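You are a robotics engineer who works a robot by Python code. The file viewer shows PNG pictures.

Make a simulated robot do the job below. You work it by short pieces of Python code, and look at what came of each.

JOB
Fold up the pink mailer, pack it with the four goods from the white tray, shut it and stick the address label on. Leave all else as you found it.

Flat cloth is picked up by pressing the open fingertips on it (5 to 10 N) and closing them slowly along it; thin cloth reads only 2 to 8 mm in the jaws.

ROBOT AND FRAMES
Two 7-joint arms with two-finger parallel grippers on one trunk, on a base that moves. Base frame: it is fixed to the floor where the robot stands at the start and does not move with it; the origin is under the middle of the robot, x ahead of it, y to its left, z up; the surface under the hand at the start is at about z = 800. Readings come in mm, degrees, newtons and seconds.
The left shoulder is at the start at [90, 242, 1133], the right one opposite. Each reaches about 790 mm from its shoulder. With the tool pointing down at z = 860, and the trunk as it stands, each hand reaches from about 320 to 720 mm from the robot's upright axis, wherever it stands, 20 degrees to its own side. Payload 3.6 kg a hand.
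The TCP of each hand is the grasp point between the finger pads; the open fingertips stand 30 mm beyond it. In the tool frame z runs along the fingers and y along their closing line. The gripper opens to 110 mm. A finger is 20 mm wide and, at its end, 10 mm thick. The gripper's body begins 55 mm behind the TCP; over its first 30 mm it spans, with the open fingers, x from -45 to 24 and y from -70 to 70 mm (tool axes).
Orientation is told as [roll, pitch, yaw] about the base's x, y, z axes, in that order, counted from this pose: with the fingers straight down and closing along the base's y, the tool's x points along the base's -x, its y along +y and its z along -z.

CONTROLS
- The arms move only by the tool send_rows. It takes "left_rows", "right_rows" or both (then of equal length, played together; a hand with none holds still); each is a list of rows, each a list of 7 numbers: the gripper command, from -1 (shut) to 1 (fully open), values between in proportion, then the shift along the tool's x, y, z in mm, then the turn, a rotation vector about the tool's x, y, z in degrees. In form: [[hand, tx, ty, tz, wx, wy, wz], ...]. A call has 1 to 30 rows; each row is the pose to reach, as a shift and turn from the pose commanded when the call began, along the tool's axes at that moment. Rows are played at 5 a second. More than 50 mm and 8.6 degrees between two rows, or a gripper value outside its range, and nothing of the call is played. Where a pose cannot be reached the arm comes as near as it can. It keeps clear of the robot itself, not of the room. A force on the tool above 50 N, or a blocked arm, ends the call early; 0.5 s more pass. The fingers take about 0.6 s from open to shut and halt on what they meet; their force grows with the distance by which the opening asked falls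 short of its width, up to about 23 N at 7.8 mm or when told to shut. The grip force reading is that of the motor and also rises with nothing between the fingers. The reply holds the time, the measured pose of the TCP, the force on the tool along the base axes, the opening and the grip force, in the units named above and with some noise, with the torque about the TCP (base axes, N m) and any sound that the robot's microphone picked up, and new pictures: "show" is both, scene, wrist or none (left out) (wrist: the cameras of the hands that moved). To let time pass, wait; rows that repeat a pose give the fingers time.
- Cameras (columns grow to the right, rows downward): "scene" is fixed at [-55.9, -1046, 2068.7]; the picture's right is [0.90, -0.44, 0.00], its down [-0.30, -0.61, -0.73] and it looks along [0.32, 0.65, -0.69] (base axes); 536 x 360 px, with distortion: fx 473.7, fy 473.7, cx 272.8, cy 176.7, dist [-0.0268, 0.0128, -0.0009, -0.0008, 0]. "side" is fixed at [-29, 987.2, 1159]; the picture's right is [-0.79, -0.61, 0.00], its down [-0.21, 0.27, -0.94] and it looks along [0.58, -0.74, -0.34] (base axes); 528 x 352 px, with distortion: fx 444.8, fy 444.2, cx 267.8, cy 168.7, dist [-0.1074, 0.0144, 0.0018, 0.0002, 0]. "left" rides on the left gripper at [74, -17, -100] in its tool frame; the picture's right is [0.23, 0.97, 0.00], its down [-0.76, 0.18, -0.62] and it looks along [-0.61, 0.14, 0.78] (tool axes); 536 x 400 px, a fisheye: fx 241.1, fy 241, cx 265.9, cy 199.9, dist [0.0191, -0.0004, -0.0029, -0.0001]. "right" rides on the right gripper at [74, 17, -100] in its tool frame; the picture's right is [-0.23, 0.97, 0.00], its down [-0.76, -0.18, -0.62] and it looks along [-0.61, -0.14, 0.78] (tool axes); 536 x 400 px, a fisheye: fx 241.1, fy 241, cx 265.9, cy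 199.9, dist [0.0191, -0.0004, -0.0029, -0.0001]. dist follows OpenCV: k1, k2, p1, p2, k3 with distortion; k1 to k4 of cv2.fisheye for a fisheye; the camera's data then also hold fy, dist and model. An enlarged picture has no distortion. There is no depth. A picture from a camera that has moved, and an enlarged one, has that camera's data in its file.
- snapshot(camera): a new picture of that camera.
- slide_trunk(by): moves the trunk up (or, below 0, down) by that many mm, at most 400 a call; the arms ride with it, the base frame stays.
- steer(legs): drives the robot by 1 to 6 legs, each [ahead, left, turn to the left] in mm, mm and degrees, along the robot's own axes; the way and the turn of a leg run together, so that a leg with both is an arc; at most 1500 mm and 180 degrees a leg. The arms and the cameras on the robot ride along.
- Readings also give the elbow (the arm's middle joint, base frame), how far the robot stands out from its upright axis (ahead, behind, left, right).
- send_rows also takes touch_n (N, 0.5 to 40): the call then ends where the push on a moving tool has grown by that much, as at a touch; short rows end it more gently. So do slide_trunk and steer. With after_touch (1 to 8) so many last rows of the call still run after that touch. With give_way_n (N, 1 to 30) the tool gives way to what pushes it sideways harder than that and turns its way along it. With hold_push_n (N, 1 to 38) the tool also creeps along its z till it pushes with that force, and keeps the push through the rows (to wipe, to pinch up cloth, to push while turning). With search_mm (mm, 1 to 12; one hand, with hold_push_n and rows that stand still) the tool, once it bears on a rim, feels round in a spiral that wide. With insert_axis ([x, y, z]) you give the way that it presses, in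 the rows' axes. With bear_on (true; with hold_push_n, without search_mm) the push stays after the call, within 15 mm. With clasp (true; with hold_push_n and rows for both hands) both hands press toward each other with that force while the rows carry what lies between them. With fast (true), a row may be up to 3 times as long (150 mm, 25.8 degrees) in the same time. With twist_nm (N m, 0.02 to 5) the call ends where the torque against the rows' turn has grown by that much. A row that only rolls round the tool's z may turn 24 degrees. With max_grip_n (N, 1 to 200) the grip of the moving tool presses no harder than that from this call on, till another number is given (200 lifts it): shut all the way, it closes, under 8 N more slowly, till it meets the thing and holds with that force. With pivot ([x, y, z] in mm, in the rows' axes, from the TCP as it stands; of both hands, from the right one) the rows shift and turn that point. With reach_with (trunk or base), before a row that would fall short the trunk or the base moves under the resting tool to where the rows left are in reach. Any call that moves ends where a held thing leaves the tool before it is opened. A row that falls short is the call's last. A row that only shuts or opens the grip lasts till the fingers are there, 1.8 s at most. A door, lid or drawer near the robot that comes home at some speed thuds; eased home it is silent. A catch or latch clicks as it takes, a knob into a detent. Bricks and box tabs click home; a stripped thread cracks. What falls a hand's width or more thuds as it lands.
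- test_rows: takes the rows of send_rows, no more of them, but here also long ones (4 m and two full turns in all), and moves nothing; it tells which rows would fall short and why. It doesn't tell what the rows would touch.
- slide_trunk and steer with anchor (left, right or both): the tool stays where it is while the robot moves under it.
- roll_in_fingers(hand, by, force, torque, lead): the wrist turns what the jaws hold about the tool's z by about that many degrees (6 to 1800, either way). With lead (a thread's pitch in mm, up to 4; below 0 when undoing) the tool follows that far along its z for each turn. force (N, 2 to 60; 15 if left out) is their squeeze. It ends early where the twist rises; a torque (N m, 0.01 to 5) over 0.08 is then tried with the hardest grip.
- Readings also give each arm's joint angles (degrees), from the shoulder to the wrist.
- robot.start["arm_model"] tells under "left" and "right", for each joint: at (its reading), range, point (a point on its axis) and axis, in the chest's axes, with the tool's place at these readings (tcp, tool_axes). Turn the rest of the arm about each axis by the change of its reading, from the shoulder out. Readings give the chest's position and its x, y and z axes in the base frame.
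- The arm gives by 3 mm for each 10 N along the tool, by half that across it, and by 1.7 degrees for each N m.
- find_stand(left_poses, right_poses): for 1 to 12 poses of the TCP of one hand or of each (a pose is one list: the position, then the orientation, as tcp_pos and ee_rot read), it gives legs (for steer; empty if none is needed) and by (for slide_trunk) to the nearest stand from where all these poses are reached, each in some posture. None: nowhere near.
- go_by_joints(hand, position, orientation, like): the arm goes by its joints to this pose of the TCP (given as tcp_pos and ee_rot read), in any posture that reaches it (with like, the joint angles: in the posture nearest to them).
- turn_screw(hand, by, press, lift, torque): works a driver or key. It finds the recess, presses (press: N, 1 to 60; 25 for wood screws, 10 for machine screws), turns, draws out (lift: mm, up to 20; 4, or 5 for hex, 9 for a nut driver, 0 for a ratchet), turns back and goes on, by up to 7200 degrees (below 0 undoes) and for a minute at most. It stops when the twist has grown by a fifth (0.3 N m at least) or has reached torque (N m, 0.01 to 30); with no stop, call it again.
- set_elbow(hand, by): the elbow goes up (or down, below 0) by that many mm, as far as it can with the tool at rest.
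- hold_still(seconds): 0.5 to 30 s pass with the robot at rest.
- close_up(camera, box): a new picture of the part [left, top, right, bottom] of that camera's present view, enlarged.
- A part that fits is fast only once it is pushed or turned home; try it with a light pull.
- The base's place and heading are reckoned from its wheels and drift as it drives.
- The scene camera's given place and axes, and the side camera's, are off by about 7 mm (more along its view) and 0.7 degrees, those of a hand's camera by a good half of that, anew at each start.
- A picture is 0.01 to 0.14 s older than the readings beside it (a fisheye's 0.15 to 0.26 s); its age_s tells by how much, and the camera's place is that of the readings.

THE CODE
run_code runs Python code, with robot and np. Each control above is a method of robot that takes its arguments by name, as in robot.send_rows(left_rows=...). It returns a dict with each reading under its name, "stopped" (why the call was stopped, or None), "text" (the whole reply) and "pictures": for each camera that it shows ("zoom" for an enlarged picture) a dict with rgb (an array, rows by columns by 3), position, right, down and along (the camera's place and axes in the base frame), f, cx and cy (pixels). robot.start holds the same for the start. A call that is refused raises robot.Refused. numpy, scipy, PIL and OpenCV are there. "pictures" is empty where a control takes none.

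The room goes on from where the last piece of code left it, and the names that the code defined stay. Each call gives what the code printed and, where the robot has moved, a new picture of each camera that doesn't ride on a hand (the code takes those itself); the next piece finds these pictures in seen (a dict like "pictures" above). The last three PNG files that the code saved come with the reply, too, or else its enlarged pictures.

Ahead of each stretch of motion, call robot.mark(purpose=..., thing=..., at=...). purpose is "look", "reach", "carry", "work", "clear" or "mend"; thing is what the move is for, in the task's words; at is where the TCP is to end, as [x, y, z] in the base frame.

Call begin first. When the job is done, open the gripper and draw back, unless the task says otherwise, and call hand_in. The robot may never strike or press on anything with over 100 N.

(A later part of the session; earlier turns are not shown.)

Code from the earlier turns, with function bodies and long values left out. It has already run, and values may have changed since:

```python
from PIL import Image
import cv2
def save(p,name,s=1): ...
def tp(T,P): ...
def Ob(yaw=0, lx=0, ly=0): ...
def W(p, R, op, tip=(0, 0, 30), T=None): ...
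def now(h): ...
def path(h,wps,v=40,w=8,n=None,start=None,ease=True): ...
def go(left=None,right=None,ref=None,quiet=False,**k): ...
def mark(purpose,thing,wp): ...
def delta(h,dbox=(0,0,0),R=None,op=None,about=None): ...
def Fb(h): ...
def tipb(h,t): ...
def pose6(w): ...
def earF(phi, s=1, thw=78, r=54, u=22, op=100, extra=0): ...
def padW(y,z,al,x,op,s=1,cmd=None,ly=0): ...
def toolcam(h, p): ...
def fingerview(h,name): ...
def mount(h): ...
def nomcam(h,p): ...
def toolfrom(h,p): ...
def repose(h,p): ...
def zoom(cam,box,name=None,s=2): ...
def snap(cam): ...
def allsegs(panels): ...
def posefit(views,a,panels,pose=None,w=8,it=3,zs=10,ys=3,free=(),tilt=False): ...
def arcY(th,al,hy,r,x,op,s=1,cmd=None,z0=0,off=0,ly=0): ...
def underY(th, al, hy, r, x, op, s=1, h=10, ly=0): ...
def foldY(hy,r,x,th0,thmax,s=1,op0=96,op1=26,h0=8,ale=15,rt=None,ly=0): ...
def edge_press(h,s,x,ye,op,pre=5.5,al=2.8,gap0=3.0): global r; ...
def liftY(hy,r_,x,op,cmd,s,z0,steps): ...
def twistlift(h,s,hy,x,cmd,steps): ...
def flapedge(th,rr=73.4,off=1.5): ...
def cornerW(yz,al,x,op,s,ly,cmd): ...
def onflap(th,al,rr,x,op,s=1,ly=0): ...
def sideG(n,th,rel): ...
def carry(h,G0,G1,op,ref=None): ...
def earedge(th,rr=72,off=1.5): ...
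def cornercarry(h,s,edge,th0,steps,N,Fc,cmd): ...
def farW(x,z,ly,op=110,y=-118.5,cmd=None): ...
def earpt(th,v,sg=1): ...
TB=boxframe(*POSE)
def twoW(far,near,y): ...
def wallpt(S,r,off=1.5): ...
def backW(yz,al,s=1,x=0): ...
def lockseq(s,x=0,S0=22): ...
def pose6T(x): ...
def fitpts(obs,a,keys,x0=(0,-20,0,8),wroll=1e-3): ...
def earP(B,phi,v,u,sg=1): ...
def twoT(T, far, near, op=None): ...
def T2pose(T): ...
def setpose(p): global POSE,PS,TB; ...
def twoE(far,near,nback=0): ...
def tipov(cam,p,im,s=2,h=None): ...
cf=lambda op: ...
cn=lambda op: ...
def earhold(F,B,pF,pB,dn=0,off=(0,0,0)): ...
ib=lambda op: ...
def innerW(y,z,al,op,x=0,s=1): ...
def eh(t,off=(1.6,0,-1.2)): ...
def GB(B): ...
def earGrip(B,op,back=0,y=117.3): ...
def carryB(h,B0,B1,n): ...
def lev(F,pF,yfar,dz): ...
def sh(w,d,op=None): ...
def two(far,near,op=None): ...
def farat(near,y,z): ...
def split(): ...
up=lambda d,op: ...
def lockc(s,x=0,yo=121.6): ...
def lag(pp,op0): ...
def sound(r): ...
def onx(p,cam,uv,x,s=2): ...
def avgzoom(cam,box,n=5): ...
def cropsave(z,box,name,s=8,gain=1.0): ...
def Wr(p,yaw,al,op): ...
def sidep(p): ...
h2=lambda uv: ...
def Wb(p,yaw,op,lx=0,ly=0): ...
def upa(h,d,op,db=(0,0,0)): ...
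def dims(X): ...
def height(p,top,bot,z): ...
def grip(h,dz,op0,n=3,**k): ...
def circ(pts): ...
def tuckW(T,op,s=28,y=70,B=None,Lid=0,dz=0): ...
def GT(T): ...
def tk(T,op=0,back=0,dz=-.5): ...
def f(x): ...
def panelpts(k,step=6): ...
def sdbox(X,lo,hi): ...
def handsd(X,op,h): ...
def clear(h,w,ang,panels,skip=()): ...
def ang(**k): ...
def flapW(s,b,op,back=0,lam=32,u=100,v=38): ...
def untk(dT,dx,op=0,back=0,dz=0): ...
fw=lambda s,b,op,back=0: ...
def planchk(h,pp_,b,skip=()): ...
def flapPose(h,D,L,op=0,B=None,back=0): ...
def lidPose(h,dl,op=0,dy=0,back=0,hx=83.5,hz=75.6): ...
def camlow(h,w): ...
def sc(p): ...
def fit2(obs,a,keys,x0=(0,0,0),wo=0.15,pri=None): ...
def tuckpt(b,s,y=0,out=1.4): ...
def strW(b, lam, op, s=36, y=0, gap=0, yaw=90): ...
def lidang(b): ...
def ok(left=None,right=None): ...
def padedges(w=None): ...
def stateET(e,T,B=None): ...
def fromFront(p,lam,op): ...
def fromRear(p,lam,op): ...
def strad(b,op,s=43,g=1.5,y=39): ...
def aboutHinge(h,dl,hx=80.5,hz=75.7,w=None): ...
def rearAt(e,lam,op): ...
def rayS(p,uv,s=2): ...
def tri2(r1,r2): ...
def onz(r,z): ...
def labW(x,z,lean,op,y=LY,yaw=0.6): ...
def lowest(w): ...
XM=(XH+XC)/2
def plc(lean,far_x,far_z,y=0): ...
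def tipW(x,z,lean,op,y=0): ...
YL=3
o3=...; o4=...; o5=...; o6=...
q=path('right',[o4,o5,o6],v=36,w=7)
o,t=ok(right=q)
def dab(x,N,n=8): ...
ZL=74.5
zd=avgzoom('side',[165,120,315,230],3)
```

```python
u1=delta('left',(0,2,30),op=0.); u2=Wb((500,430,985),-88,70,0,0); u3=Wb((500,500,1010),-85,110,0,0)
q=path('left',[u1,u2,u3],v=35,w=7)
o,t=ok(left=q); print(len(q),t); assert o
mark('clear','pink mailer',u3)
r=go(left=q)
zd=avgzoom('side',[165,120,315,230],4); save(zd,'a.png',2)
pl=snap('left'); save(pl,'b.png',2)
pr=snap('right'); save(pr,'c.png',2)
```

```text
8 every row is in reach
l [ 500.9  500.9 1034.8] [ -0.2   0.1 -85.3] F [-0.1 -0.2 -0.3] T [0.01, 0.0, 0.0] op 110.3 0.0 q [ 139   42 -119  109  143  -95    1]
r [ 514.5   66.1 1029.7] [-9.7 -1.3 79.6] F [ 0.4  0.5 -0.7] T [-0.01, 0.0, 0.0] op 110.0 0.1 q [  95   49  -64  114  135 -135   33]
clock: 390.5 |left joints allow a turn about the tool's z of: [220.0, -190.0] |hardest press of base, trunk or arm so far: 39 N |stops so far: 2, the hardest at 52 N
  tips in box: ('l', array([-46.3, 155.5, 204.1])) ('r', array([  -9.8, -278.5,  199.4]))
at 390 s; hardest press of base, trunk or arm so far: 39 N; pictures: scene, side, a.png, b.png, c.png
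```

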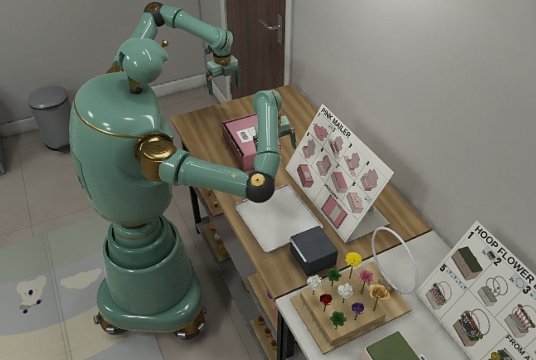

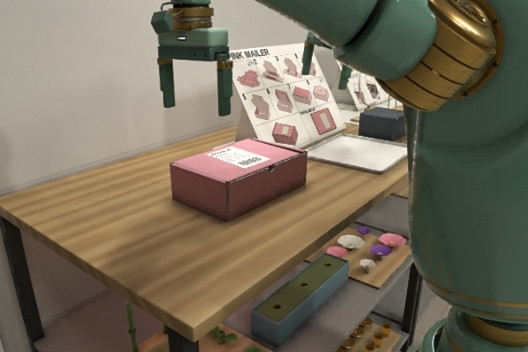

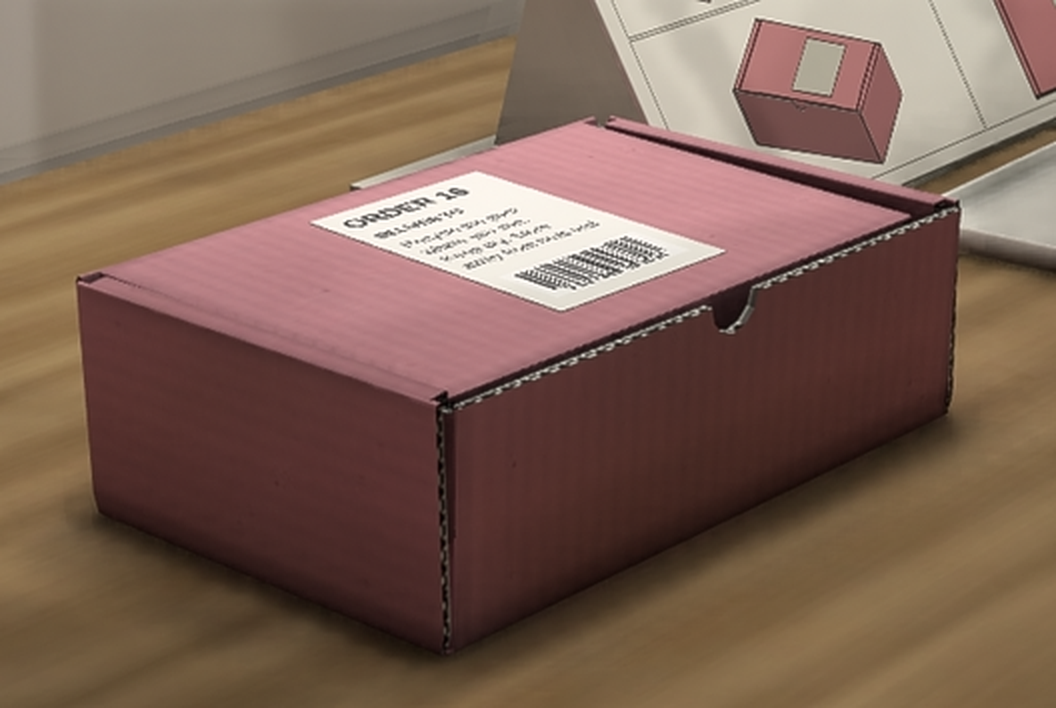

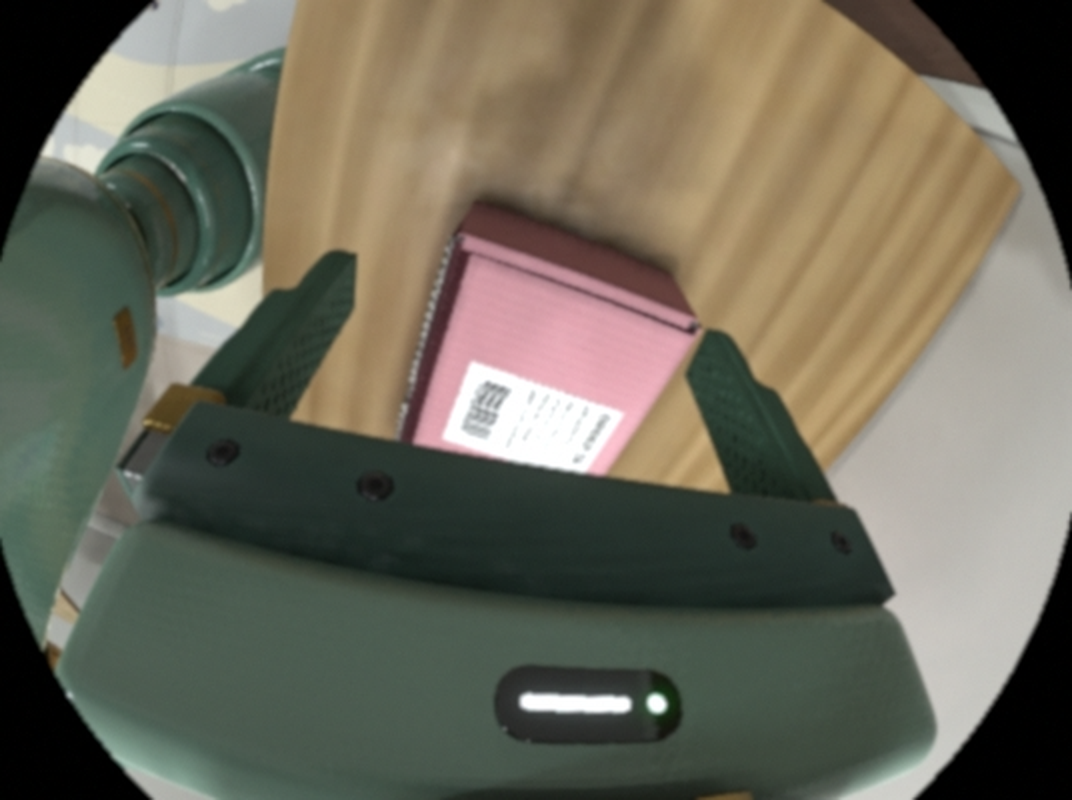

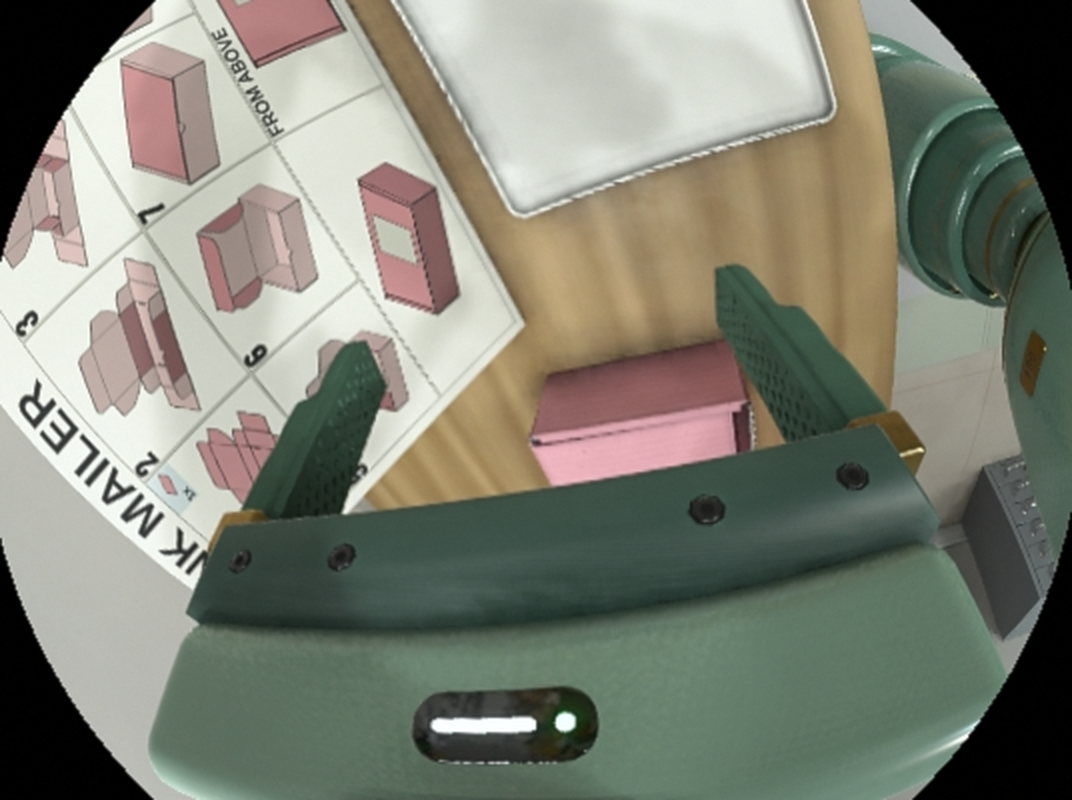

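```python
r=robot.hold_still(seconds=5); print(r.get('sound'))
zd5=avgzoom('side',[165,120,315,230],4)
d=np.abs(zd5['rgb'].astype(float)-zd['rgb'].astype(float)).mean(2); print('change',d.max(),(d>20).sum())
s0=robot.start['pictures']['scene']['rgb']; s1=snap('scene')['rgb']
crop=lambda s: cv2.resize(s[80:360,160:536],None,fx=2,fy=2,interpolation=cv2.INTER_CUBIC)
dd=np.clip(np.abs(s0.astype(int)-s1.astype(int))*3,0,255).astype(np.uint8)
Image.fromarray(np.hstack([crop(s0),crop(s1)])).save('a.png'); Image.fromarray(crop(dd)).save('b.png'); save(zd5,'c.png',2)
q_=sidep(zd5); Ti=np.linalg.inv(TB)
for n,uv,z in[('label BL',(311,221),876.8),('label BR',(476,171),876.8),('label FR',(724,252),874.8),('label FL',(562,310),874.8),('lid BR',(596,122),877.8),('lid FR',(909,216),874.3)]:
    print(n,np.round(tp(Ti,onz(rayS(q_,uv),z)),1))
```

```text
None
change 4.666666666666667 0
label BL [70.4 32.5 76.1]
label BR [ 69.1 -41.9  76.1]
label FR [-47.6 -35.6  74.1]
label FL [-45.9  37.4  74.1]
lid BR [  76.8 -111.    77.1]
lid FR [ -68.8 -105.    73.6]
at 395 s; hardest press of base, trunk or arm so far: 39 N; pictures: scene, side, a.png, b.png, c.png
```

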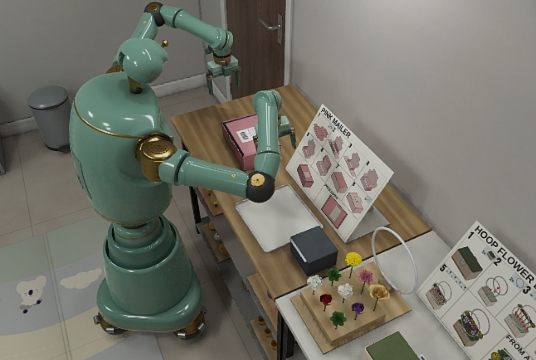

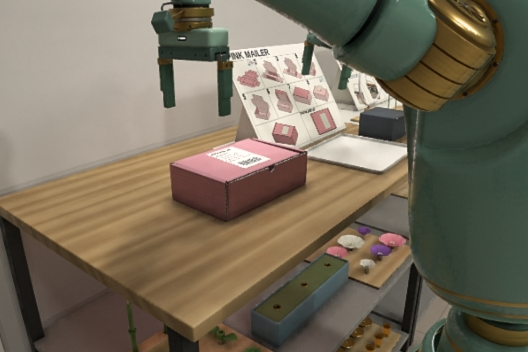

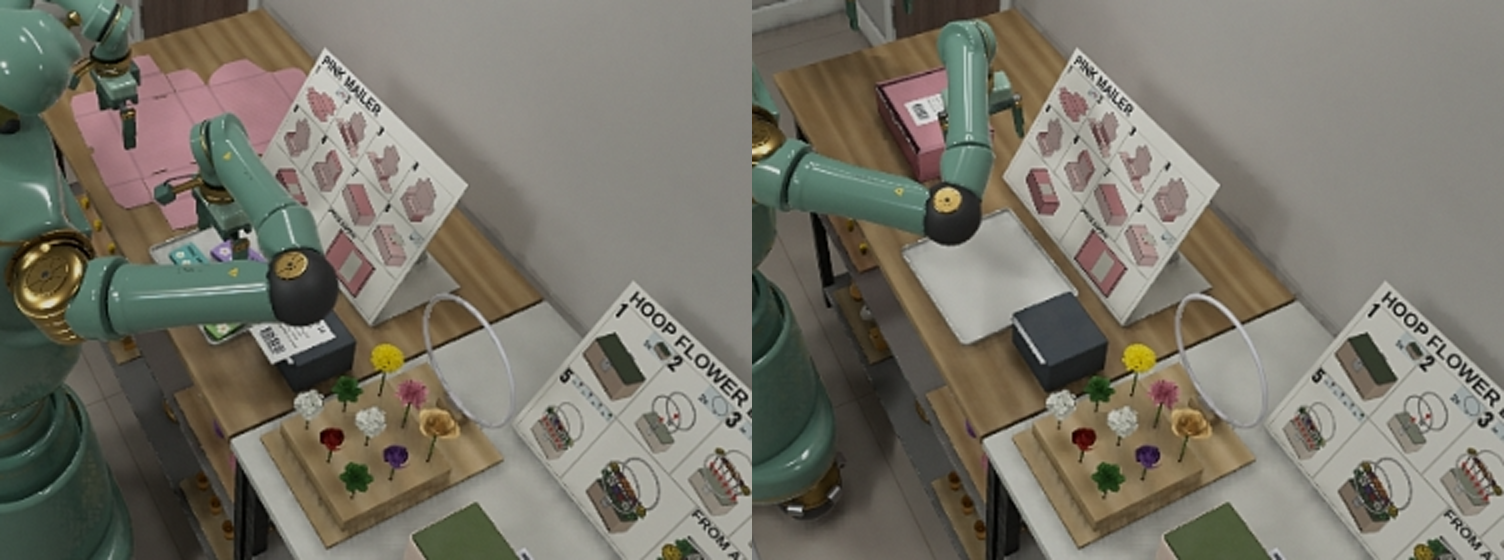

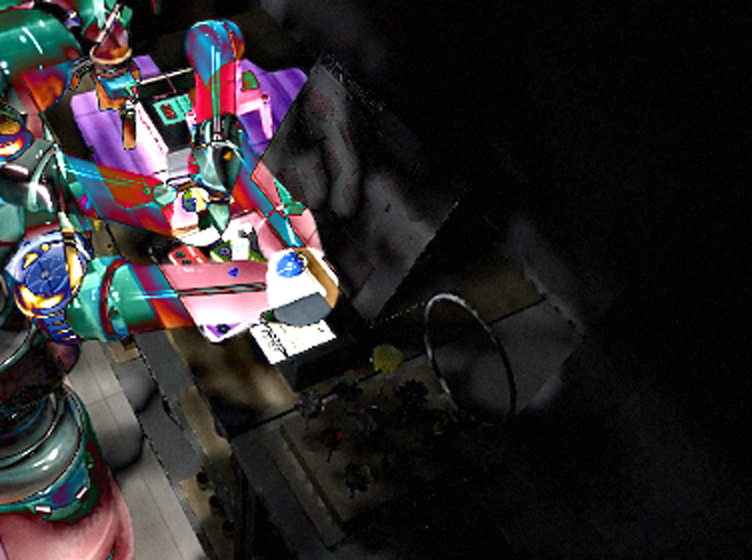

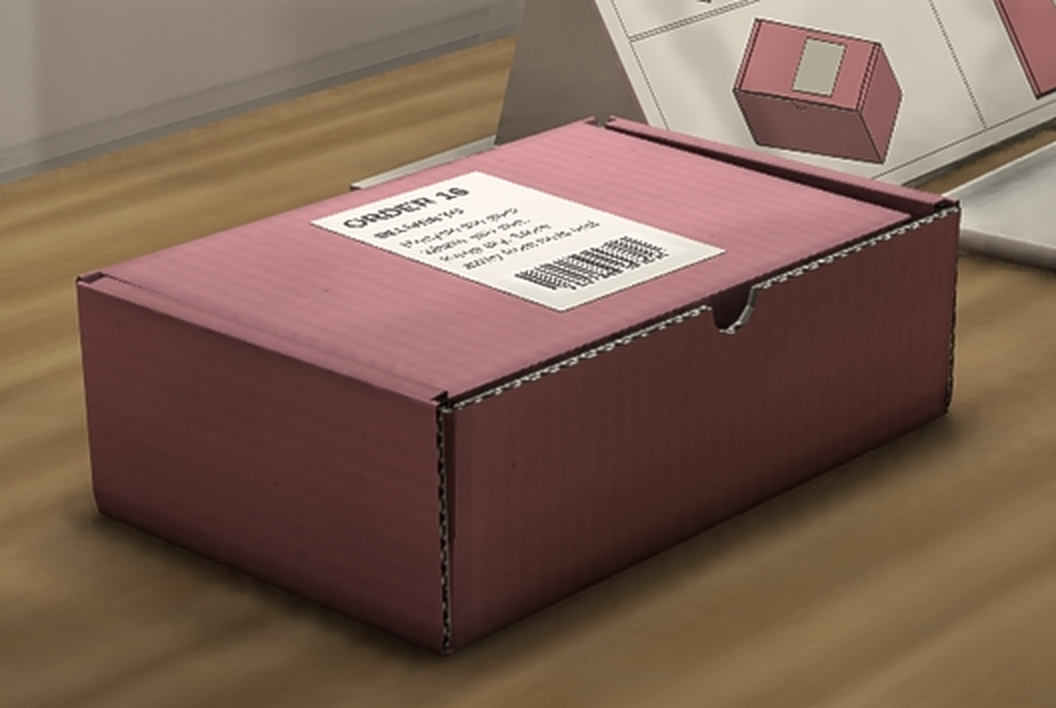

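Request:
hand_in()

```text
Handed in.
```

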